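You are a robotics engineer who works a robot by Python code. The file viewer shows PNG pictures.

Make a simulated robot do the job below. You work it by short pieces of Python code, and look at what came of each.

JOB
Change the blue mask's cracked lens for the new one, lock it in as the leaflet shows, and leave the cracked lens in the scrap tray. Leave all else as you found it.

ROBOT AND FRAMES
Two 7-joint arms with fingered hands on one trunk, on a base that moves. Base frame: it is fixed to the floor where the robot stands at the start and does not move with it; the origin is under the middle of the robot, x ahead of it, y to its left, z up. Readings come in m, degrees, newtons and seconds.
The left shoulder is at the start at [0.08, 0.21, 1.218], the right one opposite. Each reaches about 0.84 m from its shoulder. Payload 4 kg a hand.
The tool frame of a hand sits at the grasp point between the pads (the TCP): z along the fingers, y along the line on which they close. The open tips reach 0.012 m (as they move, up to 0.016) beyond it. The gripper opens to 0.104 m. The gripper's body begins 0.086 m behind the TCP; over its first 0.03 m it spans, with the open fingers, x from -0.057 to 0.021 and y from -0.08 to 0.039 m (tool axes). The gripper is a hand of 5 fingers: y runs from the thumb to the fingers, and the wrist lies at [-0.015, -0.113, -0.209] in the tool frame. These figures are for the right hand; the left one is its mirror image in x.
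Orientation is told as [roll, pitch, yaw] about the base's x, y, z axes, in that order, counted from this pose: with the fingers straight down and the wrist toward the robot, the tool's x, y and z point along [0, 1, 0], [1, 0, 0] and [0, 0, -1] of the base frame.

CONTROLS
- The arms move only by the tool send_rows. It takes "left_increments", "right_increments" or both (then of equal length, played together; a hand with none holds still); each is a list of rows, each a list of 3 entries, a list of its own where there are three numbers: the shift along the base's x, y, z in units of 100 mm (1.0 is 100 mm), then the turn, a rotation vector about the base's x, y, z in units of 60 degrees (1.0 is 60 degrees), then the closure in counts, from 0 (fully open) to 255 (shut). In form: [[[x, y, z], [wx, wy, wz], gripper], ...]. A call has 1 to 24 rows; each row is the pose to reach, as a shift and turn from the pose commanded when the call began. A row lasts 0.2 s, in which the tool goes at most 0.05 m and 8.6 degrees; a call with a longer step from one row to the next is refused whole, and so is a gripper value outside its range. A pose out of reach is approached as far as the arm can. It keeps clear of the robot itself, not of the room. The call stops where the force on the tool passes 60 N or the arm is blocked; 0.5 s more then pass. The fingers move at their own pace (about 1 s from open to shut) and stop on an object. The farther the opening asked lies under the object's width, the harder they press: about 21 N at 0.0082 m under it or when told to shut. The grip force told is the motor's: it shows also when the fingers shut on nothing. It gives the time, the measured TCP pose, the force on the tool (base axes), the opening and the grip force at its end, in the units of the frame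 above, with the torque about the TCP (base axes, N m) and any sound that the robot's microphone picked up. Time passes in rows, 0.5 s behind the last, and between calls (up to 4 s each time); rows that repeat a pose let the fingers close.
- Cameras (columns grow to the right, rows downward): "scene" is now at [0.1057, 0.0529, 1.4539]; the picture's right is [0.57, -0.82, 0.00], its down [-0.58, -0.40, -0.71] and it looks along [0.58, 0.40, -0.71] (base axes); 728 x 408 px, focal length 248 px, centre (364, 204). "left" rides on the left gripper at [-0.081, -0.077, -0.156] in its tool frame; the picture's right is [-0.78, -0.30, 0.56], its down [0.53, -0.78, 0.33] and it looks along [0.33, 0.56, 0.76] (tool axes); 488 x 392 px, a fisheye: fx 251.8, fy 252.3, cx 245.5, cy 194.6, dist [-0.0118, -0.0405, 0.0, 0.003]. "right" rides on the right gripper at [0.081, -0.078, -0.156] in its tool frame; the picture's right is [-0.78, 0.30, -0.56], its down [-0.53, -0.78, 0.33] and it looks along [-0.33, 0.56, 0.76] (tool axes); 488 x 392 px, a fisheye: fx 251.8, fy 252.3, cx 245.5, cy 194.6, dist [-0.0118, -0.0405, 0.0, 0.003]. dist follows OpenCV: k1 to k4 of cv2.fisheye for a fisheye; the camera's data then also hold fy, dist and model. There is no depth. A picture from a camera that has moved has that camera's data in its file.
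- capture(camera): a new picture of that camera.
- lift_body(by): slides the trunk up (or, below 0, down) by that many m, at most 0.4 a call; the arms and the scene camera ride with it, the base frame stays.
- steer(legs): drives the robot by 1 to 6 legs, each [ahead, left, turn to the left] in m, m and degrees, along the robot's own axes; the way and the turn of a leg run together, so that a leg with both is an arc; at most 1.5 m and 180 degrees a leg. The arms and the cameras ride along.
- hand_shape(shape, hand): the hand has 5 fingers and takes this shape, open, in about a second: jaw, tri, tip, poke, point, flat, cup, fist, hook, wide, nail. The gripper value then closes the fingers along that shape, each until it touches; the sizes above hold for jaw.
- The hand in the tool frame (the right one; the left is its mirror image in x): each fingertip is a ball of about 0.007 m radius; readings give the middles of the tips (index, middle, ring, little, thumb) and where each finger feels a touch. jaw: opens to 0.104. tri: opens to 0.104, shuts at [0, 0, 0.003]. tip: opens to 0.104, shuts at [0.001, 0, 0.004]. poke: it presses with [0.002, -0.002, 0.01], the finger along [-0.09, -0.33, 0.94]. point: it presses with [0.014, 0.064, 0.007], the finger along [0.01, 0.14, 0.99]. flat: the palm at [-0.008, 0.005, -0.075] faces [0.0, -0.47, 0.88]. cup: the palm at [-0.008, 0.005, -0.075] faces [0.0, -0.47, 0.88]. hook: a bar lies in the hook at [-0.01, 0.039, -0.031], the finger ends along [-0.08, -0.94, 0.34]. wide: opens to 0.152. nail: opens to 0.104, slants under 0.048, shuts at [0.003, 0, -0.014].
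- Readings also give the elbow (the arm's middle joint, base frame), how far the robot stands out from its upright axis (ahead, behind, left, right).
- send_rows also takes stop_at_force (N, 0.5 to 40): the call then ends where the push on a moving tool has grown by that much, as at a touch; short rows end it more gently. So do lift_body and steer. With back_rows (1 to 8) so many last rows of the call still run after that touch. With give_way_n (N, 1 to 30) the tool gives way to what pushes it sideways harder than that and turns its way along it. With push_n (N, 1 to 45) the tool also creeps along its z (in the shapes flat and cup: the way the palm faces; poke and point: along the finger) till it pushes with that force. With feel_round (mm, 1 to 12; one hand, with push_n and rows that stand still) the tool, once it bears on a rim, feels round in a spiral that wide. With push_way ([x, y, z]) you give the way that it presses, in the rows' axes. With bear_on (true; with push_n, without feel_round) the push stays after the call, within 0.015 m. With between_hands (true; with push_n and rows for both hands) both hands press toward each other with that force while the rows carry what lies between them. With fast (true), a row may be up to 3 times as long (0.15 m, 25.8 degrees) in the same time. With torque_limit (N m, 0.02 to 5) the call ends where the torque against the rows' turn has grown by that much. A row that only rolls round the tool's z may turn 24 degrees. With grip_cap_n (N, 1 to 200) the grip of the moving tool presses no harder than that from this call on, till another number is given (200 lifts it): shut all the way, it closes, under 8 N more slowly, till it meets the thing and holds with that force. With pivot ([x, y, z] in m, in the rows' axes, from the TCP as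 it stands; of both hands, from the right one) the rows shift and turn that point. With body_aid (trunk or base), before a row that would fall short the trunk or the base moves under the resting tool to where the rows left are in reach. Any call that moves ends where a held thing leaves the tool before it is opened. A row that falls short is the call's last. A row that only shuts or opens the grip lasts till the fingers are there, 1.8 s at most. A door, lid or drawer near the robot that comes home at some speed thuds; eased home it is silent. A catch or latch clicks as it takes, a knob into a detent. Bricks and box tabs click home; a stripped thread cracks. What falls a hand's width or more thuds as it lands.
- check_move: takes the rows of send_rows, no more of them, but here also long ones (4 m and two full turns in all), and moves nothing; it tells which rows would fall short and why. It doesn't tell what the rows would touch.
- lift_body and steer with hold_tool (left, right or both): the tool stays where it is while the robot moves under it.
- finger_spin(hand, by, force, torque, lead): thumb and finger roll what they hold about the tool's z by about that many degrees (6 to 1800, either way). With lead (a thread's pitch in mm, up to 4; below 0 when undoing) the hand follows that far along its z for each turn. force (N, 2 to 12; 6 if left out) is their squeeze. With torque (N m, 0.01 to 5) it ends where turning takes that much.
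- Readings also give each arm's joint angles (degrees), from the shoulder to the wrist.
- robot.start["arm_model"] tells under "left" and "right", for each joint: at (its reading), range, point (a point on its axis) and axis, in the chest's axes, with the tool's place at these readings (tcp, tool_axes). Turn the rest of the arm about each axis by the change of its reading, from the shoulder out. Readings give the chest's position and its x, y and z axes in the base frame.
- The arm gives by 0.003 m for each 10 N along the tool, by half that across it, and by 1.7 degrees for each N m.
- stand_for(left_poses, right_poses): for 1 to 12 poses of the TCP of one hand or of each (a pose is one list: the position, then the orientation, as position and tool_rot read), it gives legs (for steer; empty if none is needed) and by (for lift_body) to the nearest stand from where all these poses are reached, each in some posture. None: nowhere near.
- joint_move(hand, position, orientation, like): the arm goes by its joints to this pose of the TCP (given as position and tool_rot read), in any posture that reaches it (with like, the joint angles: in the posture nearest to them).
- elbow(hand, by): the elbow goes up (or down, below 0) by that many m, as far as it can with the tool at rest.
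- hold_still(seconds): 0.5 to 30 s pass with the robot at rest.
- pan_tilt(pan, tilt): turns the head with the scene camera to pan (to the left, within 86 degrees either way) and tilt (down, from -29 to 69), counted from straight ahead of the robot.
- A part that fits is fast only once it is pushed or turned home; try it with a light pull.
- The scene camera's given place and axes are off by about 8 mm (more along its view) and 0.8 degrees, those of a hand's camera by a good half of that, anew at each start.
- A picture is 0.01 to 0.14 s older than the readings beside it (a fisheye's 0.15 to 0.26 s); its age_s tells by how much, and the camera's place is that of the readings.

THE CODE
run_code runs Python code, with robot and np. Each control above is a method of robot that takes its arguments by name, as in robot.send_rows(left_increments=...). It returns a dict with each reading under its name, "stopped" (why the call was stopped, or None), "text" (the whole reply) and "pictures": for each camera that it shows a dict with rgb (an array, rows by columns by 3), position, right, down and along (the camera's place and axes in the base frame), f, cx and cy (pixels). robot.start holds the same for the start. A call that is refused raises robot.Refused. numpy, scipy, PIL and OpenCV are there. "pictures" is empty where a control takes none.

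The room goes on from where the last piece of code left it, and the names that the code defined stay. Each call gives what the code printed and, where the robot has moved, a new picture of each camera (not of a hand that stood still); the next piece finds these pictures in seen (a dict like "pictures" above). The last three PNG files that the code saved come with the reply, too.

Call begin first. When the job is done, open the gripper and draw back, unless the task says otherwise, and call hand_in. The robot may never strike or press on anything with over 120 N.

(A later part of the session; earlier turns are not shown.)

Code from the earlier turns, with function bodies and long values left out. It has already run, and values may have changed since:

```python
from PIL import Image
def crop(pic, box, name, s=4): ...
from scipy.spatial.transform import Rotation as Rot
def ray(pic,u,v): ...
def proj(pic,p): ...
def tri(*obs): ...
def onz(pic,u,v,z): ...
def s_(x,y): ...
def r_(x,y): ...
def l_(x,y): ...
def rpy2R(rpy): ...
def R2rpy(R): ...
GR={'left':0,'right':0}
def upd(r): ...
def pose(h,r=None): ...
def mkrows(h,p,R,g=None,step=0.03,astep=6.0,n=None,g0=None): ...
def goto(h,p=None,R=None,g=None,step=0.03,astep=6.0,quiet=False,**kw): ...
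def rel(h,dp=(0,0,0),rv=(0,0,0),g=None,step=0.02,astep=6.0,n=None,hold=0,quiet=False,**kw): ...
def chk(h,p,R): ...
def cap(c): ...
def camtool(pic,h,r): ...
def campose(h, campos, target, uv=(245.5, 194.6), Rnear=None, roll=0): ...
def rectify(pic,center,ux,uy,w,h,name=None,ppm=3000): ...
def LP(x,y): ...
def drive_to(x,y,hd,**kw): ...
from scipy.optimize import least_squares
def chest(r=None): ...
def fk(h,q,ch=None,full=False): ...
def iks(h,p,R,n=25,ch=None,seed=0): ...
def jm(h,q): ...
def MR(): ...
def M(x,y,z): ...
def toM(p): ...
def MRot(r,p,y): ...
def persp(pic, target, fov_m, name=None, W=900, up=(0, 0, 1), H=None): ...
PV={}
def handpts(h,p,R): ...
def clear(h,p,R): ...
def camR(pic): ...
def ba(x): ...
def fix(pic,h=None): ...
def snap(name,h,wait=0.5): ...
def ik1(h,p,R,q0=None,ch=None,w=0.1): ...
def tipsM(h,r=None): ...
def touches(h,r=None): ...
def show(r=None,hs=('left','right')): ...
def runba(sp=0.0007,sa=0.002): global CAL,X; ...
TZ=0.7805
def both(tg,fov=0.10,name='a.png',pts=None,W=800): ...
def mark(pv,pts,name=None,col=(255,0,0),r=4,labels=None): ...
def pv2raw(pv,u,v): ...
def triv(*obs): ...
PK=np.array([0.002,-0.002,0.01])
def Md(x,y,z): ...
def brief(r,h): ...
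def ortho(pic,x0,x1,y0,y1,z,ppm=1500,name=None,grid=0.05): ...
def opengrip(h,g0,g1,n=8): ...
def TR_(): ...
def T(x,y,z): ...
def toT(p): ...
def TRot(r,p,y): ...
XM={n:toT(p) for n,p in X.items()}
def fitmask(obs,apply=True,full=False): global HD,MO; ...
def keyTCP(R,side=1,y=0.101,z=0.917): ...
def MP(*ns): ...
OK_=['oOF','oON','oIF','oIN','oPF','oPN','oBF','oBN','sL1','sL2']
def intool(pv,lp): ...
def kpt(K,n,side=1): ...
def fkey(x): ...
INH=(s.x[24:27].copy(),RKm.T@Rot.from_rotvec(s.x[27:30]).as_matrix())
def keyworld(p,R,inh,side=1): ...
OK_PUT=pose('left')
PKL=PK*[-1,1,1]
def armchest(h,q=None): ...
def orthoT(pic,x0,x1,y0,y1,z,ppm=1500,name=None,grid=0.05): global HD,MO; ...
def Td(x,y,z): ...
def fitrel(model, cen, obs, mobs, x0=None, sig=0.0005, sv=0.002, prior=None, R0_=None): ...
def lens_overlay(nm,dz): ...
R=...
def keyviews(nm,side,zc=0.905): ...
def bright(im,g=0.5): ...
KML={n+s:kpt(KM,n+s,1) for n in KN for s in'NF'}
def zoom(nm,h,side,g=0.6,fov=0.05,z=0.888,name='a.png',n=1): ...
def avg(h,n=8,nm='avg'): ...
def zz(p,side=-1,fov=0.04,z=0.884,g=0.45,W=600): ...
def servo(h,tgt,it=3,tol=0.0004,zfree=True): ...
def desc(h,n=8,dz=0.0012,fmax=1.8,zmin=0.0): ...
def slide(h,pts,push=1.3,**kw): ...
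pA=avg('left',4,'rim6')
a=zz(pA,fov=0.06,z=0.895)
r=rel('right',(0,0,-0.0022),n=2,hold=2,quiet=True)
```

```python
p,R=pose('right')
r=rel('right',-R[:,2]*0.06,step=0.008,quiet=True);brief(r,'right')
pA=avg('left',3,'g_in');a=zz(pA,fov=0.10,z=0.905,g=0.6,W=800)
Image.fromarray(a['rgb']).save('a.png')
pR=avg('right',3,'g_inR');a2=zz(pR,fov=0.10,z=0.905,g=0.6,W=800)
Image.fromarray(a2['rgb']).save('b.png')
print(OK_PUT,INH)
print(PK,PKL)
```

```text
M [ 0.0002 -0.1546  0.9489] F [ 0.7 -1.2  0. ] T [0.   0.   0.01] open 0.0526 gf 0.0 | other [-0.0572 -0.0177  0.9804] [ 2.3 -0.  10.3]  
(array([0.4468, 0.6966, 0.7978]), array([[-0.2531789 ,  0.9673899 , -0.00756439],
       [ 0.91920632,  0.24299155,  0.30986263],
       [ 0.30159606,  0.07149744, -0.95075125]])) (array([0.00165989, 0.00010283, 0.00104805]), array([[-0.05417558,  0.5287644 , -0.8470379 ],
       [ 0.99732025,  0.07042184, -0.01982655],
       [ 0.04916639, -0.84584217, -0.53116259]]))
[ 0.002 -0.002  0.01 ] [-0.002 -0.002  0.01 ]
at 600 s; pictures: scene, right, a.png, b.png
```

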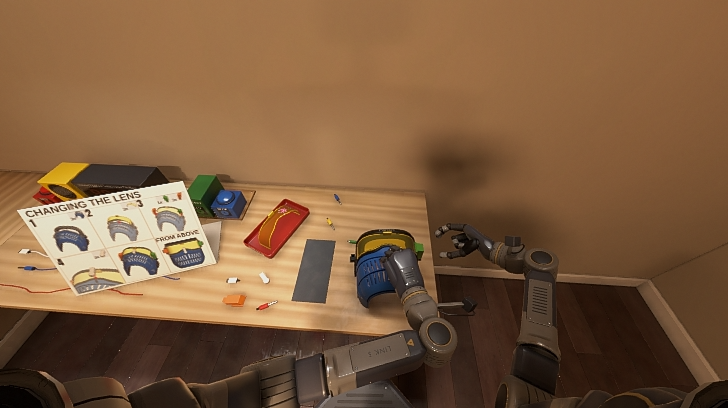

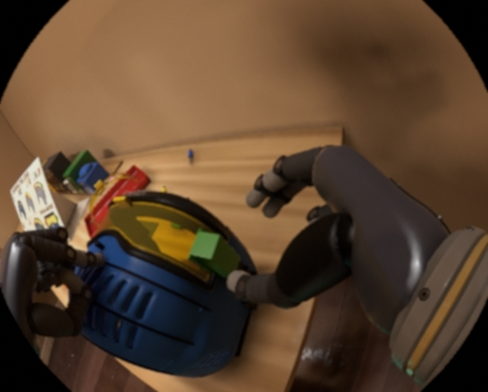

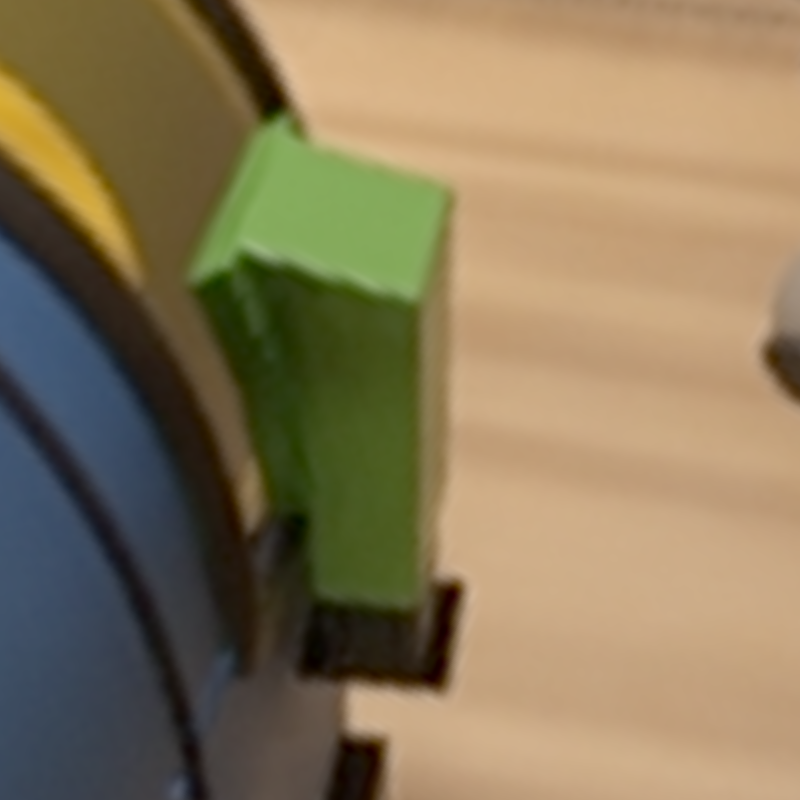

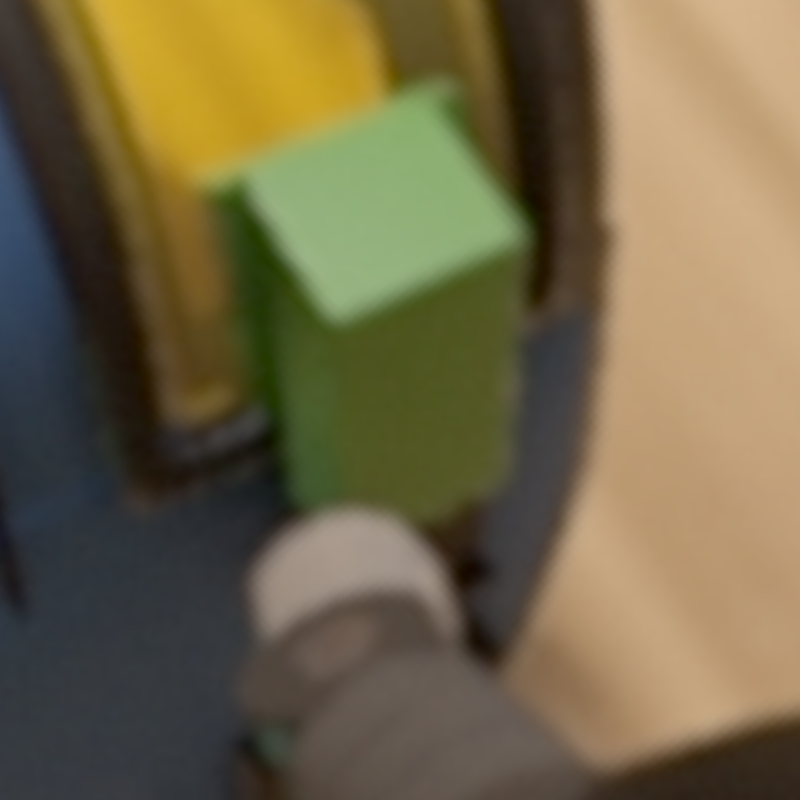

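```python
r=rel('left',(0,0,0.012),n=6,quiet=True);brief(r,'left')
r=rel('left',(0,0,0.05),n=5,quiet=True);show(r)
r=rel('right',Md(0,-0.05,0.05),quiet=True)
print(toT(OK_PUT[0]),R2rpy(OK_PUT[1]))
pl,Rl=pose('left')
q=None
for w in np.linspace(0,1,6):
    pp=pl*(1-w)+(OK_PUT[0]+[0,0,0.22])*w
    RR=Rot.from_rotvec(w*Rot.from_matrix(OK_PUT[1]@Rl.T).as_rotvec()).as_matrix()@Rl
    o=ik1('left',pp,RR,q);q=o[1];print(o,clear('left',pp,RR))
print(ik1('left',OK_PUT[0],OK_PUT[1],q))
chk('left',OK_PUT[0]+[0,0,0.22],OK_PUT[1])
```

```text
M [-0.0584 -0.016   0.9872] F [-0.  -0.4  0.3] T [-0.03 -0.01 -0.02] open 0.0001 gf 0.0 | other [ 0.0003 -0.1547  0.9487] [0.2 1.5 0.6]  
t 603.4 stopped: None
  left M [-0.0574 -0.0177  1.0363] [0.3, -40.1, 14.9] F [-0.1  0.4  0. ] T [-0.02  0.03 -0.02] open 0.0001 gf 0.1 J [-40, 21, -36, 81, -65, -94, 82]
  right M [ 0.0005 -0.1547  0.9486] [59.3, 0.3, -1.7] F [ 1.  -0.4 -0.1] T [ 0.   -0.03  0.  ] open 0.0526 gf 0.2 J [47, 17, -20, 69, 72, -75, -18]
[-0.135   0.4574  0.7978] [17.6 -4.1 14.1]
('err 0.00 margin 29', [-62.0, 18.0, -6.0, 81.0, -74.0, -86.0, 79.0], [0.25, 0.38, 1.06]) mask 0.022 minz 0.997
('err 0.00 margin 34', [-41.0, 3.0, -17.0, 103.0, -66.0, -81.0, 65.0], [0.2, 0.44, 1.05]) mask 0.023 minz 0.998
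('err 0.00 margin 29', [4.0, -14.0, -40.0, 118.0, -57.0, -63.0, 43.0], [0.11, 0.41, 1.06]) mask 0.052 minz 1.001
('err 0.00 margin 20', [10.0, -19.0, -19.0, 127.0, -29.0, -56.0, 12.0], [0.09, 0.39, 1.07]) mask 0.136 minz 1.004
('err 0.00 margin 20', [16.0, -13.0, 1.0, 127.0, 0.0, -64.0, -19.0], [0.12, 0.39, 1.06]) mask 0.177 minz 1.008
('err 0.00 margin 28', [23.0, 1.0, 16.0, 119.0, 14.0, -78.0, -43.0], [0.19, 0.42, 1.05]) mask 0.249 minz 1.008
('err 0.00 margin 57', [2.0, -9.0, 30.0, 83.0, 22.0, -32.0, -50.0], [0.13, 0.4, 1.05])
every row is in reach
left fingertips at the last pose, as now bent (base frame): [[0.447, 0.696, 1.015], [0.442, 0.691, 1.066], [0.434, 0.702, 1.078], [0.429, 0.711, 1.087], [0.445, 0.678, 1.055]]
at 605 s; pictures: scene, right, left
```

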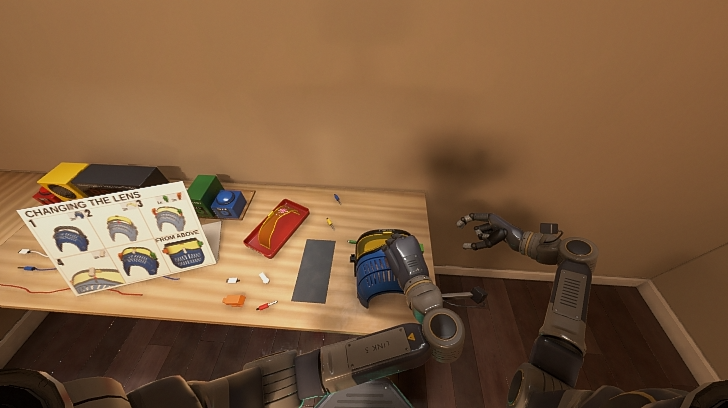

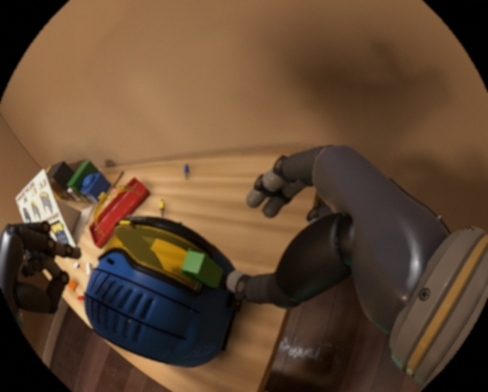

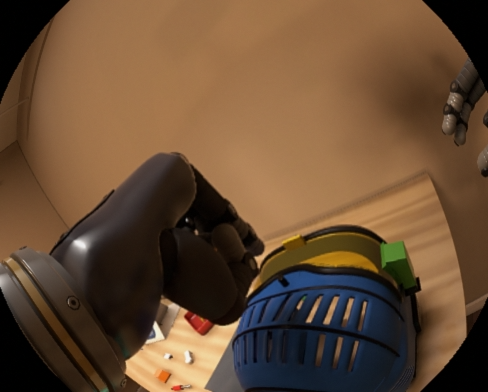

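```python
r=goto('left',M(-0.03,0.06,1.07),MRot(0,-30,5),quiet=True);show(r,('left',));print(armchest('left'))
r=goto('left',T(0.02,0.25,1.03),TRot(5,-20,0),quiet=True);show(r,('left',));print(armchest('left'))
r=upd(robot.hand_shape(shape='tri',hand='left'));GR['left']=0
r=goto('left',T(-0.04,0.41,0.96),TRot(12,-12,0),g=120,quiet=True);show(r,('left',));print(armchest('left'))
```

```text
t 606.0 stopped: None
  left M [-0.0292  0.0623  1.0707] [0.2, -29.8, 5.0] F [-1.2  0.6 -0.2] T [0. 0. 0.] open 0.0001 gf 0.1 J [-23, 10, -30, 107, -50, -76, 54]
('elbow', [0.115, 0.204, -0.298], 'wrist', [0.265, -0.01, -0.148])
t 608.6 stopped: None
  left M [0.0354 0.243  1.0314] [4.6, -20.1, -4.3] F [-0.  -0.8  0.5] T [-0.04  0.01 -0.01] open 0.0001 gf 0.1 J [4, 6, -8, 109, -5, -58, 2]
('elbow', [0.089, 0.212, -0.3], 'wrist', [0.351, 0.189, -0.154])
t 611.6 stopped: None
  left M [-0.0093  0.4109  0.9589] [12.3, -12.3, -4.7] F [ 0.2  0.7 -0.6] T [-0.02 -0.01  0.03] open 0.0545 gf 0.0 J [20, 2, 6, 103, 16, -56, -35]
('elbow', [0.068, 0.202, -0.3], 'wrist', [0.325, 0.327, -0.206])
at 612 s; pictures: scene, left
```

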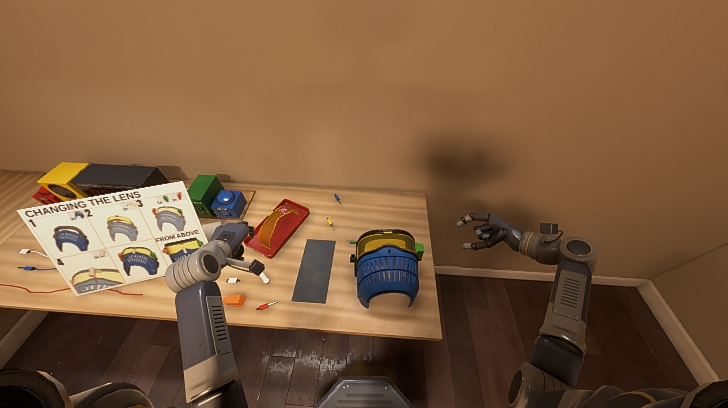

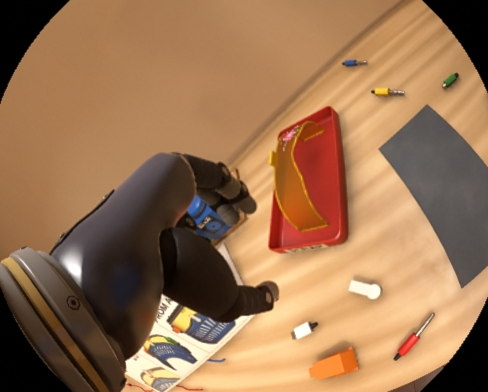

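```python
r=goto('left',OK_PUT[0]+[0,0,0.07],OK_PUT[1],step=0.02,quiet=True);show(r,('left',));print(armchest('left'))
pk=avg('left',3,'ok1')
print(KML)
try: print(OK_)
except Exception as e: print(e)
pv=persp(pk,T(-0.135,0.465,0.79),0.12,'a.png',900);PV['ok1']=pv
```

```text
t 613.8 stopped: None
  left M [-0.1018  0.4637  0.8665] [17.7, -3.7, -1.8] F [-0.  -0.1  0.7] T [ 0.   -0.02  0.01] open 0.0548 gf 0.0 J [24, -10, 12, 98, 17, -46, -48]
('elbow', [0.017, 0.177, -0.292], 'wrist', [0.262, 0.35, -0.28])
{'ON': array([-0.0124698 ,  0.10996961,  0.92954265]), 'OF': array([0.0124698 , 0.10996961, 0.92954265]), 'BN': array([-0.01243287,  0.11125406,  0.8831783 ]), 'BF': array([0.01243287, 0.11125406, 0.8831783 ]), 'rgN': array([-0.0168209 ,  0.08805154,  0.93476224]), 'rgF': array([0.0168209 , 0.08805154, 0.93476224]), 'ptN': array([-0.01676118,  0.08415812,  0.9307967 ]), 'ptF': array([0.01676118, 0.08415812, 0.9307967 ]), 'pbN': array([-0.01654216,  0.09244551,  0.89903478]), 'pbF': array([0.01654216, 0.09244551, 0.89903478]), 'biN': array([-0.01235733,  0.09844735,  0.8829611 ]), 'biF': array([0.01235733, 0.09844735, 0.8829611 ]), 'tiN': array([-0.00641898,  0.10348224,  0.86839656]), 'tiF': array([0.00641898, 0.10348224, 0.86839656]), 'toN': array([-0.00640918,  0.10797609,  0.86839182]), 'toF': array([0.00640918, 0.10797609, 0.86839182])}
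['oOF', 'oON', 'oIF', 'oIN', 'oPF', 'oPN', 'oBF', 'oBN', 'sL1', 'sL2']
at 614 s; pictures: scene, left, a.png
```

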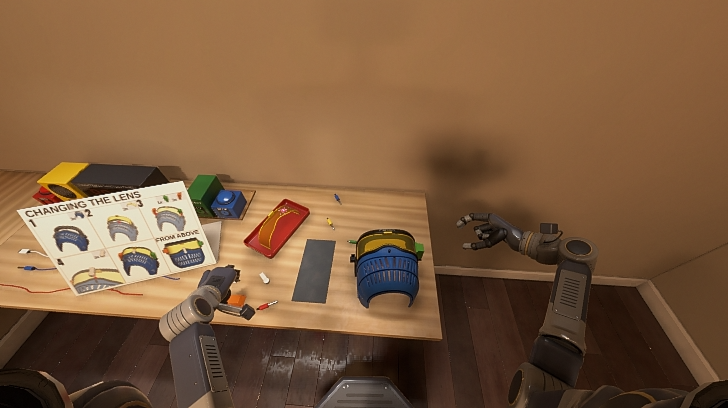

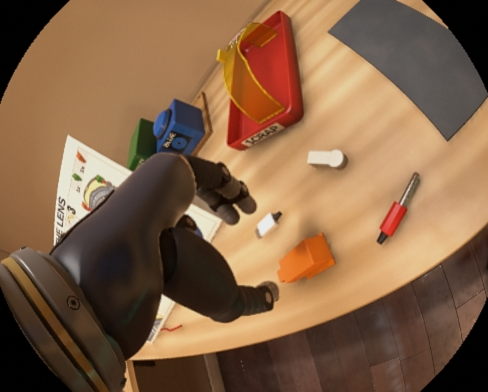

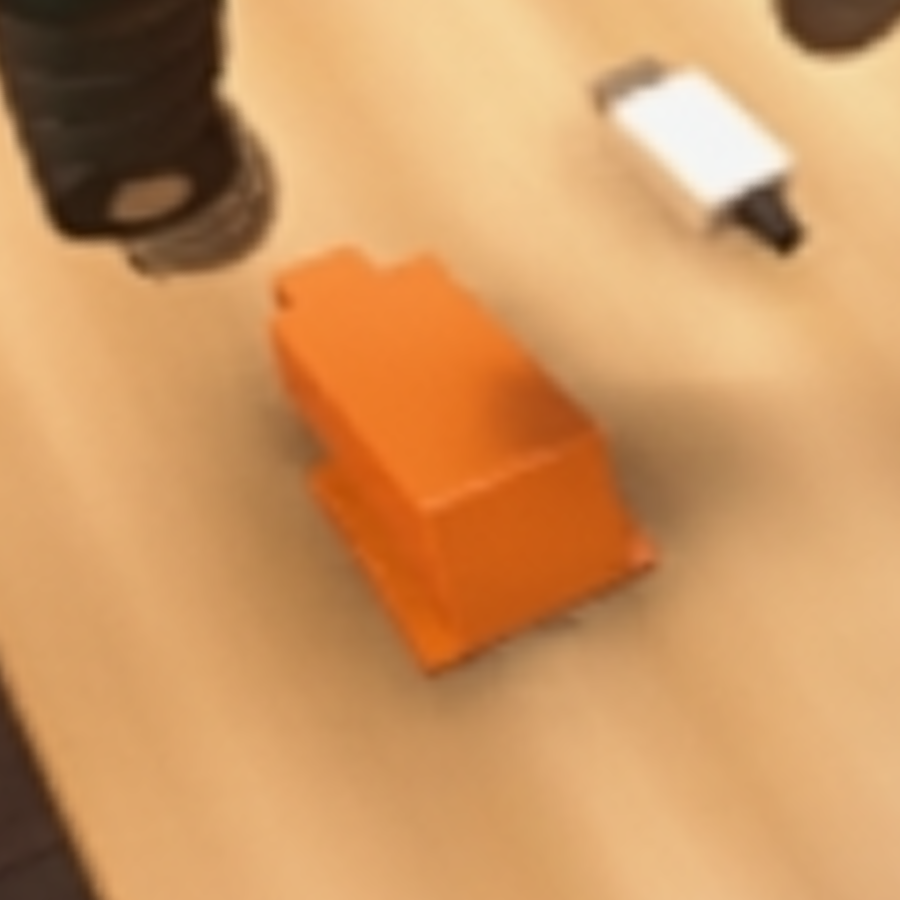

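```python
obs={'ON':(430,508),'OF':(600,428),'BN':(272,322),'BF':(432,255),'rgN':(432,672),'rgF':(658,560),'pbN':(308,480),'toN':(274,280),'toF':(350,245)}
cenL=np.array([0,0.101,0.917])
R_init=OK_PUT[1]@INH[1];t_init=OK_PUT[0]+OK_PUT[1]@INH[0]
def fk_(x):
    R=Rot.from_rotvec(x[3:]).as_matrix()@R_init;t=t_init+x[:3];res=[]
    for n,uv in obs.items():
        c,d=ray(PV['ok1'],*uv);q=t+R@(KML[n]-cenL)-c;res.append((q-d*(q@d))/0.0005)
    res.append(np.array([((t+R@(KML[n]-cenL))[2]-TZ)/0.001 for n in('ptN','ptF','pbN','pbF')]))
    return np.concatenate(res)
s=least_squares(fk_,np.zeros(6),x_scale=0.001);print(s.x[:3]*1000,np.degrees(s.x[3:]),np.abs(s.fun).max(),s.fun[-4:])
Rk=Rot.from_rotvec(s.x[3:]).as_matrix()@R_init;tk=t_init+s.x[:3]
print('centre T',toT(tk),'key axes in table',(TRot(0,0,0).T@TRot(0,0,0)).round(1)[0],np.round(np.array([toT(tk+Rk[:,i])-toT(tk) for i in range(3)]),3))
mark(PV['ok1'],[tk+Rk@(KML[n]-cenL) for n in KML],'a.png',labels=list(KML))
# wanted grasp: as on the mask with MRot(-60,0,0)
Rin=(MR().T@MRot(-60,0,0))
Rg=Rk@Rin;pg=tk+Rk@(np.array([0,0.104,0.919])-cenL)
print(toT(pg),R2rpy(Rg),toT(OK_PUT[0]),R2rpy(OK_PUT[1]))
```

```text
[ 0.21690702 -0.23996867 -4.27359958] [-0.72483239  0.86367279  0.47989311] 2.9280378452981592 [-0.03785589 -0.3459343  -0.19376627 -0.49781914]
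centre T [-0.1347  0.459   0.793 ] key axes in table [ 1. -0.  0.] [[ 1.     0.014 -0.009]
 [ 0.005  0.257  0.966]
 [ 0.016 -0.966  0.257]]
[-0.1347  0.4578  0.7965] [15.10767958  0.52656929 12.47215765] [-0.135   0.4574  0.7978] [17.6 -4.1 14.1]
at 614 s; pictures: a.png
```

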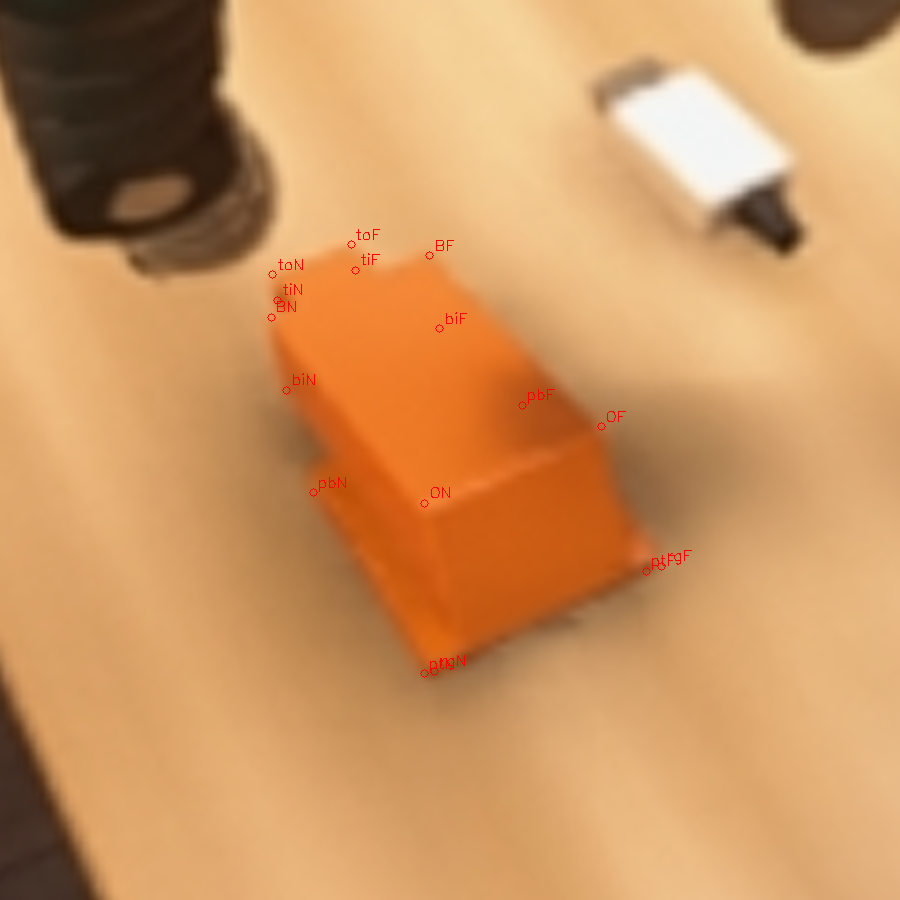

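```python
pg2=pg+[0,0,0.0015]
r=goto('left',pg2+[0,0,0.03],Rg,g=130,step=0.015,quiet=True);show(r,('left',))
r=goto('left',pg2+[0,0,0.010],Rg,step=0.005,quiet=True);show(r,('left',))
r=goto('left',pg2,Rg,step=0.003,quiet=True,stop_at_force=3);show(r,('left',));print(toT(r['left_position']))
pk=avg('left',2,'ok2');pv=persp(pk,tk,0.12,'a.png',900)
```

```text
t 615.2 stopped: None
  left M [-0.1023  0.4653  0.8285] [15.4, 0.4, -3.8] F [-0.4  0.1  0.1] T [ 0.   -0.03  0.  ] open 0.0506 gf 0.1 J [24, -6, 13, 90, 18, -47, -52]
t 616.8 stopped: None
  left M [-0.1001  0.4639  0.8085] [14.9, 0.3, -3.4] F [-0.3 -0.  -0.1] T [-0.02 -0.01 -0.01] open 0.0505 gf 0.1 J [24, -6, 13, 85, 19, -44, -53]
t 617.9 stopped: None
  left M [-0.1022  0.4648  0.7977] [14.9, 0.5, -3.7] F [-0.5  0.1  0.1] T [0.03 0.01 0.  ] open 0.0505 gf 0.1 J [24, -5, 13, 83, 21, -42, -55]
[-0.1358  0.4579  0.7977]
at 618 s; pictures: scene, left, a.png
```

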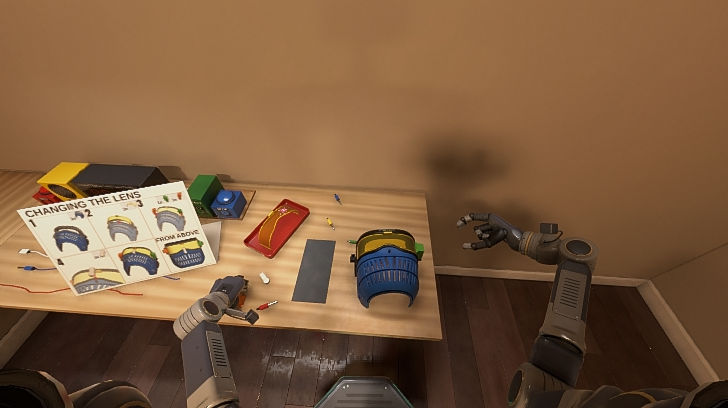

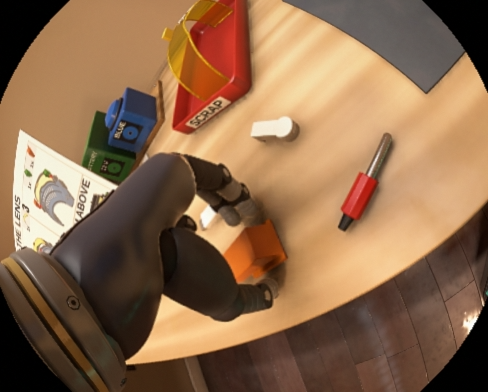

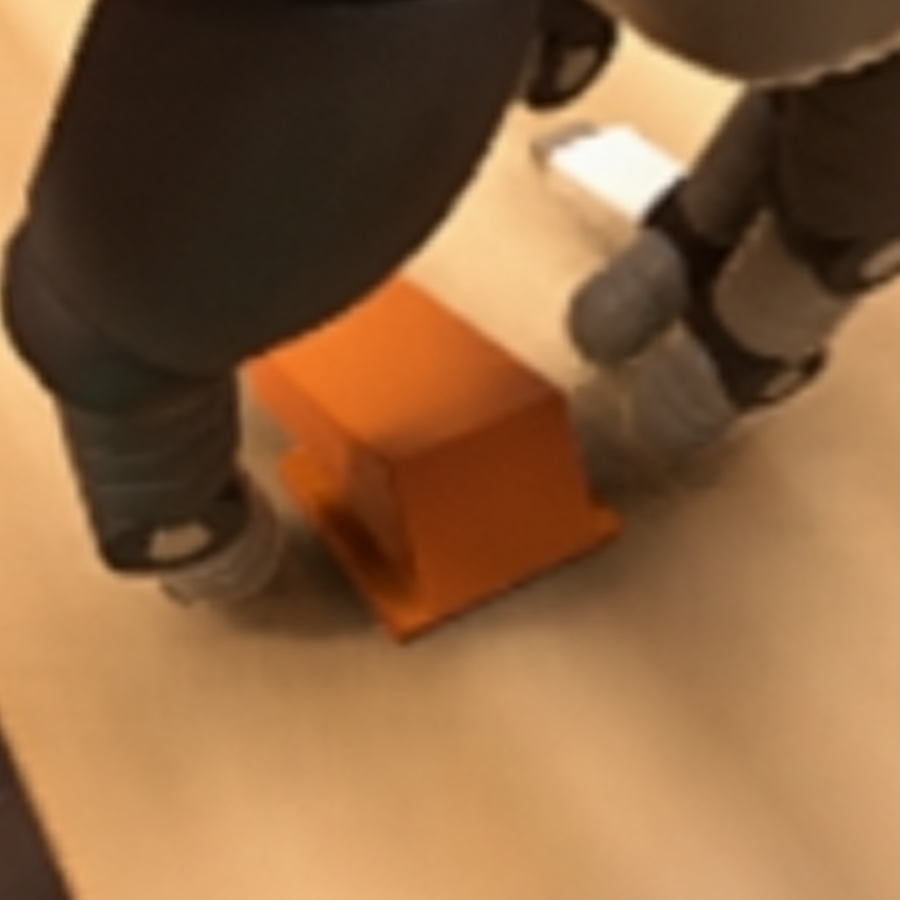

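```python
rows=[[[0,0,0],[0,0,0],int(g)] for g in list(np.linspace(140,205,9))+[230,255,255,255]]
r=upd(robot.send_rows(left_increments=rows,grip_cap_n=8));GR['left']=255;show(r,('left',));print(r['left_fingertips'],r.get('left_touch'))
r=rel('left',(0,0,0.03),step=0.006,quiet=True);show(r,('left',));print(r.get('left_touch'))
pk=avg('left',3,'ok3');p,R=pose('left');PV['ok3']=persp(pk,p,0.10,'a.png',900)
```

```text
t 622.0 stopped: None
  left M [-0.102   0.4649  0.798 ] [14.9, 0.5, -3.7] F [-1.3  0.2  1.1] T [-0.01 -0.05  0.01] open 0.0258 gf 7.8 J [24, -5, 13, 83, 21, -42, -55]
    touch {'I': ([-0.0094, 0.0167, 0.0072], [-0.0859, 0.4566, 0.7885]), 'M': ([0.0094, 0.0153, 0.003], [-0.0861, 0.4738, 0.7974]), 'T': ([-0.0003, -0.0123, 0.0023], [-0.1143, 0.466, 0.7958])}
   + left_mean force [-0.14, 0.12, 0.58]
   + right_mean force [0.11, 0.14, -0.04]
[[-0.0075, 0.02, 0.0033], [0.008, 0.02, 0.0043], [0.025, -0.0068, -0.0638], [0.0359, -0.0071, -0.0693], [0.0001, -0.0171, 0.0014]] [[-0.0094, 0.0167, 0.0072], [0.0094, 0.0153, 0.003], None, None, [-0.0003, -0.0123, 0.0023]]
t 623.4 stopped: None
  left M [-0.1023  0.4648  0.8265] [14.9, 0.5, -3.7] F [-0.1  0.3  0. ] T [ 0.01 -0.03  0.01] open 0.0255 gf 8.0 J [24, -6, 13, 89, 19, -48, -52]
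    touch {'I': ([-0.0087, 0.0161, 0.0046], [-0.0868, 0.4566, 0.8197]), 'M': ([0.0088, 0.0147, 0.0029], [-0.0871, 0.4731, 0.8258]), 'T': ([-0.0012, -0.0113, 0.0028], [-0.1137, 0.4651, 0.8236])}
[[-0.0087, 0.0161, 0.0046], [0.0088, 0.0147, 0.0029], None, None, [-0.0012, -0.0113, 0.0028]]
at 624 s; pictures: scene, left, a.png
```

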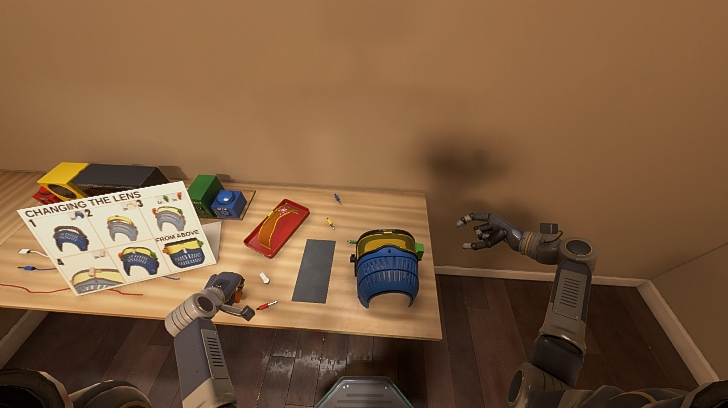

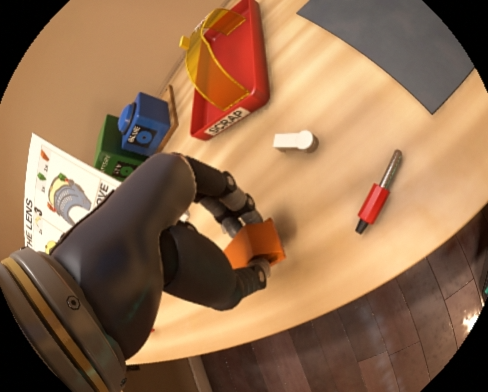

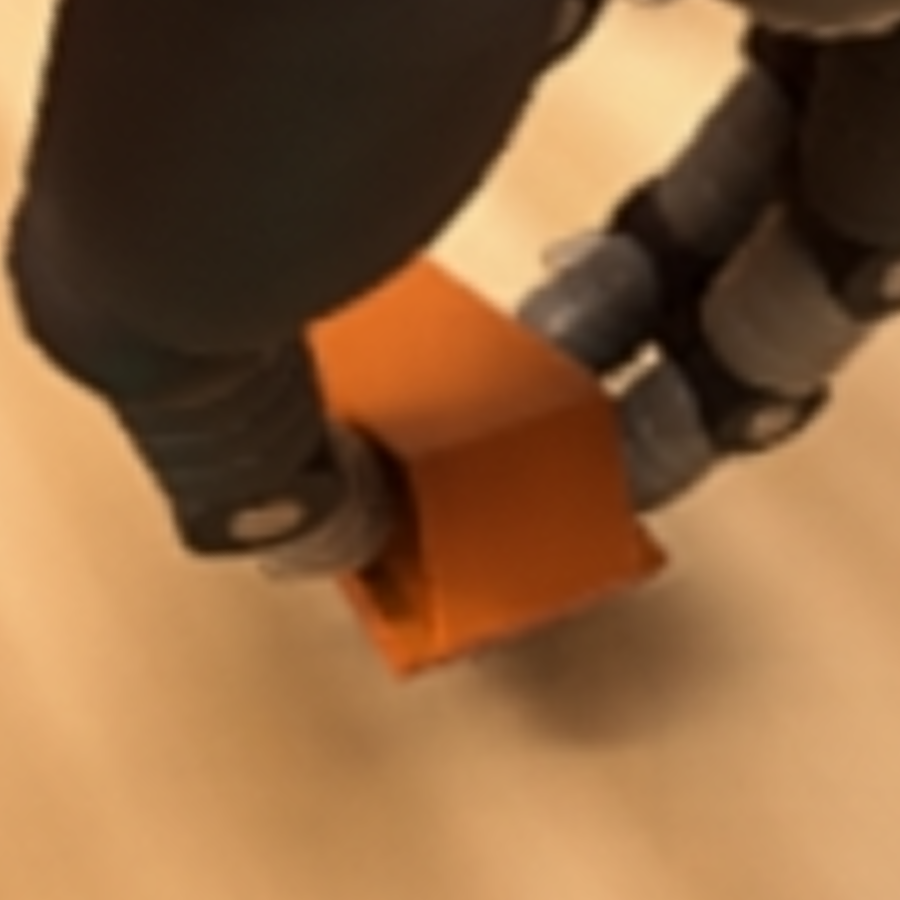

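```python
r=goto('left',T(-0.10,0.44,0.93),None,step=0.02,quiet=True,grip_cap_n=10);show(r,('left',));print(armchest('left'))
r=goto('left',M(-0.02,0.30,0.98),MRot(-25,0,0),step=0.02,astep=5,quiet=True);show(r,('left',));print(armchest('left'))
r=goto('left',M(0.0,0.17,0.98),MRot(-60,0,0),step=0.02,astep=5,quiet=True);show(r,('left',));print(armchest('left'))
Rp=MRot(0,-40,-15);pp=M(-0.055,0.018,0.977)-Rp@PK
print(toM(pp),ik1('right',pp,Rp));print(ik1('right',pp+[0,0,0.05],Rp));chk('right',pp+[0,0,0.08],Rp)
```

```text
t 625.4 stopped: None
  left M [-0.0664  0.443   0.9307] [14.9, 0.5, -3.7] F [ 0.2 -0.6  0.6] T [ 0.01 -0.    0.  ] open 0.0253 gf 9.5 J [21, 0, 10, 104, 9, -66, -39]
    touch {'I': ([-0.0094, 0.0158, 0.0047], [-0.0512, 0.4341, 0.9236]), 'M': ([0.0089, 0.0143, 0.0027], [-0.0515, 0.4514, 0.9303]), 'T': ([-0.0002, -0.0107, 0.0032], [-0.077, 0.4443, 0.9276])}
('elbow', [0.064, 0.199, -0.3], 'wrist', [0.31, 0.343, -0.206])
t 627.7 stopped: None
  left M [-0.0205  0.3018  0.9808] [-24.9, 0.3, -0.2] F [-0.7  0.6 -0.1] T [0.03 0.   0.01] open 0.0252 gf 9.6 J [16, 10, 9, 100, 33, -82, -13]
    touch {'I': ([-0.0088, 0.016, 0.0042], [-0.0046, 0.292, 0.9806]), 'M': ([0.0081, 0.0154, 0.0033], [-0.0052, 0.3077, 0.9743]), 'T': ([0.0002, -0.011, 0.0029], [-0.0316, 0.3008, 0.9781])}
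('elbow', [0.11, 0.214, -0.298], 'wrist', [0.358, 0.336, -0.179])
t 629.8 stopped: None
  left M [0.0006 0.1692 0.9787] [-60.1, -0.1, 0.0] F [0.2 0.1 0.1] T [-0.02 -0.    0.02] open 0.0252 gf 10.3 J [9, 6, 8, 85, 63, -67, -7]
    touch {'I': ([-0.0093, 0.016, 0.0048], [0.0166, 0.1604, 0.9844]), 'M': ([0.0095, 0.0149, 0.0031], [0.0155, 0.1712, 0.9689]), 'T': ([0.0003, -0.0109, 0.0034], [-0.0103, 0.1664, 0.9767])}
('elbow', [0.091, 0.208, -0.3], 'wrist', [0.379, 0.292, -0.273])
[-0.0602  0.0173  0.9859] ('err 0.00 margin 50', [18.0, -14.0, -60.0, 97.0, -87.0, -56.0, 82.0], [0.22, 0.01, 1.06])
('err 0.00 margin 42', [21.0, -12.0, -66.0, 105.0, -81.0, -61.0, 71.0], [0.23, 0.01, 1.05])
every row is in reach
right fingertips at the last pose, as now bent (base frame): [[0.638, 0.288, 1.082], [0.64, 0.27, 1.083], [0.571, 0.253, 1.102], [0.566, 0.242, 1.106], [0.586, 0.278, 1.039]]
at 630 s; pictures: scene, left
```

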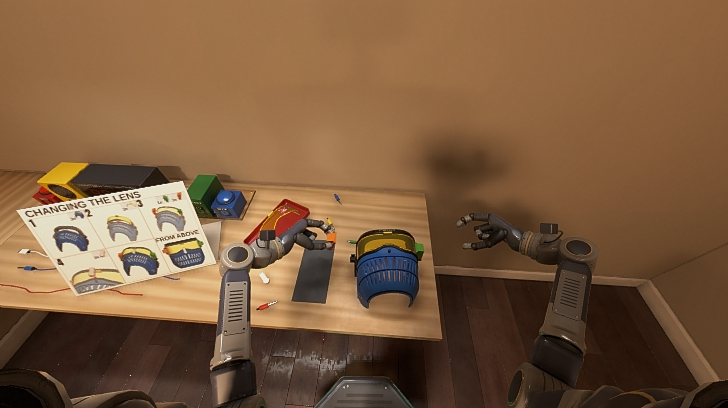

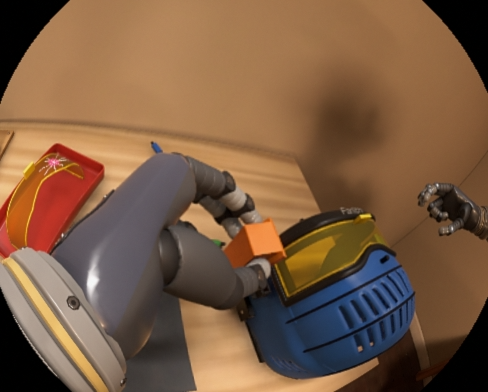

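```python
r=upd(robot.hand_shape(shape='poke',hand='right'));GR['right']=0
r=goto('right',M(-0.02,-0.15,1.08),MRot(30,-20,-8),quiet=True);show(r,('right',));print(armchest('right'))
r=goto('right',M(-0.05,-0.05,1.07),MRot(10,-35,-12),quiet=True);show(r,('right',));print(armchest('right'))
r=goto('right',pp+[0,0,0.04],Rp,step=0.02,quiet=True);show(r);print(armchest('right'))
```

```text
t 633.5 stopped: None
  right M [-0.0182 -0.1495  1.0774] [30.3, -19.8, -8.2] F [-0.7 -0.4 -0.8] T [0. 0. 0.] open 0.0001 gf 0.0 J [46, 2, -23, 116, 42, -68, -8]
('elbow', [0.069, -0.213, -0.301], 'wrist', [0.306, -0.311, -0.143])
t 635.8 stopped: None
  right M [-0.0499 -0.0509  1.0694] [10.0, -35.3, -11.8] F [ 0.7 -0.   0.3] T [-0.01  0.    0.02] open 0.0001 gf 0.1 J [37, -29, -47, 124, -29, -29, 17]
('elbow', [-0.056, -0.129, -0.256], 'wrist', [0.234, -0.128, -0.175])
t 637.9 stopped: None
  left M [0.0007 0.1726 0.978 ] [-60.1, -0.1, 0.1] F [-0.6  0.1  0.1] T [ 0.02 -0.01  0.02] open 0.0244 gf 9.5 J [9, 6, 8, 85, 63, -67, -7]
    touch {'I': ([-0.009, 0.0165, 0.0042], [0.0173, 0.1645, 0.9837]), 'M': ([0.0081, 0.0146, 0.0027], [0.0154, 0.1743, 0.9697]), 'T': ([-0.0017, -0.0115, 0.0026], [-0.0107, 0.1695, 0.9782])}
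  right M [-0.0601  0.0177  1.0269] [-0.1, -40.1, -14.8] F [-0.7  0.1 -0.4] T [-0.02 -0.01  0.  ] open 0.0001 gf 0.0 J [37, -28, -68, 104, -94, -43, 72]
('elbow', [-0.051, -0.137, -0.261], 'wrist', [0.22, -0.01, -0.23])
at 638 s; pictures: scene, right
```

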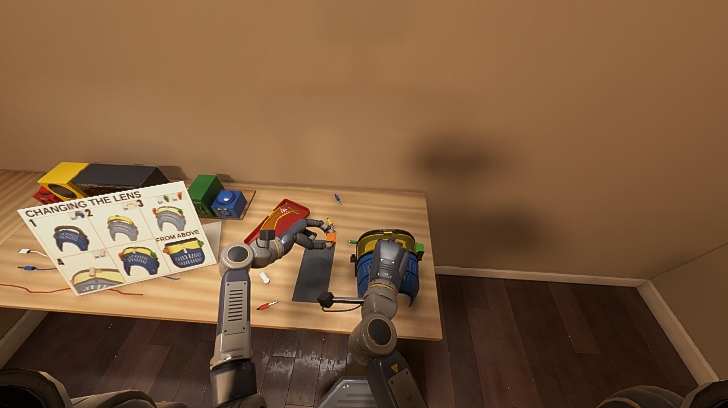

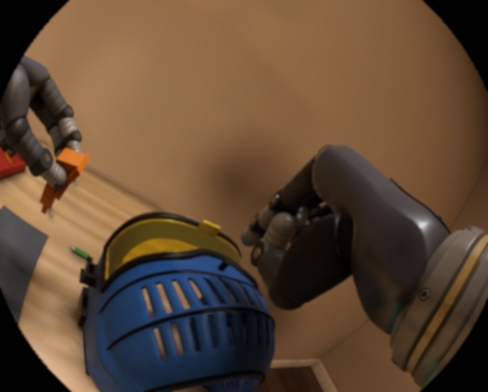

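```python
r=upd(robot.elbow(hand='right',by=-0.06));show(r,('right',));print(armchest('right'));print([l for l in r['text'].split('\n') if 'elbow' in l or 'lean' in l])
```

```text
t 639.2 stopped: None
  right M [-0.0614  0.0174  1.0266] [-0.1, -39.9, -14.8] F [-0.6  0.2 -0.1] T [-0.01  0.01  0.  ] open 0.0001 gf 0.0 J [7, -10, -54, 104, -79, -63, 73]
   + right hand out of reach, approached as far as the arm can row 1
('elbow', [0.014, -0.221, -0.294], 'wrist', [0.22, -0.011, -0.229])
['left_elbow: [0.2105, 0.4381, 1.0438]', 'right_elbow: [0.2426, 0.0019, 1.0534]']
at 639 s; pictures: scene
```

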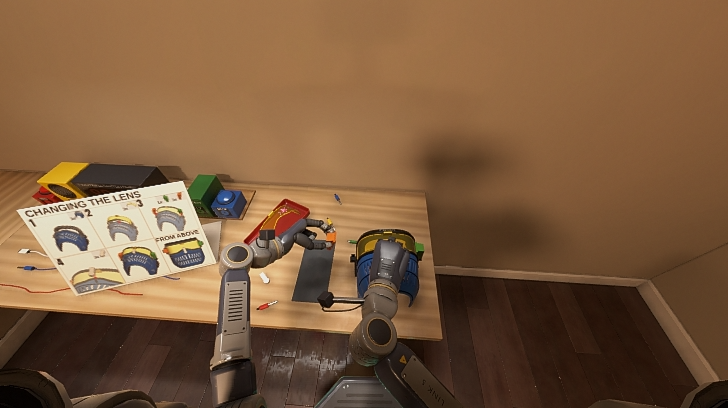

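```python
pr=avg('right',4,'m_r');pl_=avg('left',4,'m_l')
names=[n for n in XM if n in('peg','sockL','sockR','sL1','sL2','l1L','l2L','l1R','l2R','aL1f','aL1n','stL','fLN','fRN') or n.startswith('g') or n.startswith('t')]
print(names)
for nm,pic,f in(('m_r',pr,'a.png'),('m_l',pl_,'b.png')):
    q=dict(pic);q['rgb']=bright(pic['rgb'],0.6)
    PV[nm]=persp(q,M(-0.02,0.03,0.93),0.26,None,1100)
    mark(PV[nm],[M(*XM[n]) for n in names],f,labels=names,r=3)
```

```text
['fLN', 'fRN', 'gBF', 'gBN', 'gIN', 'gOF', 'gON', 'gPF', 'gPN', 'sL1', 'sL2', 'tFL', 'tFR', 'tNL', 'tNR', 'peg', 'aL1f', 'aL1n', 'l1L', 'l2L', 'l1R', 'l2R', 'stL', 'sockR', 'sockL']
at 641 s; pictures: scene, a.png, b.png
```

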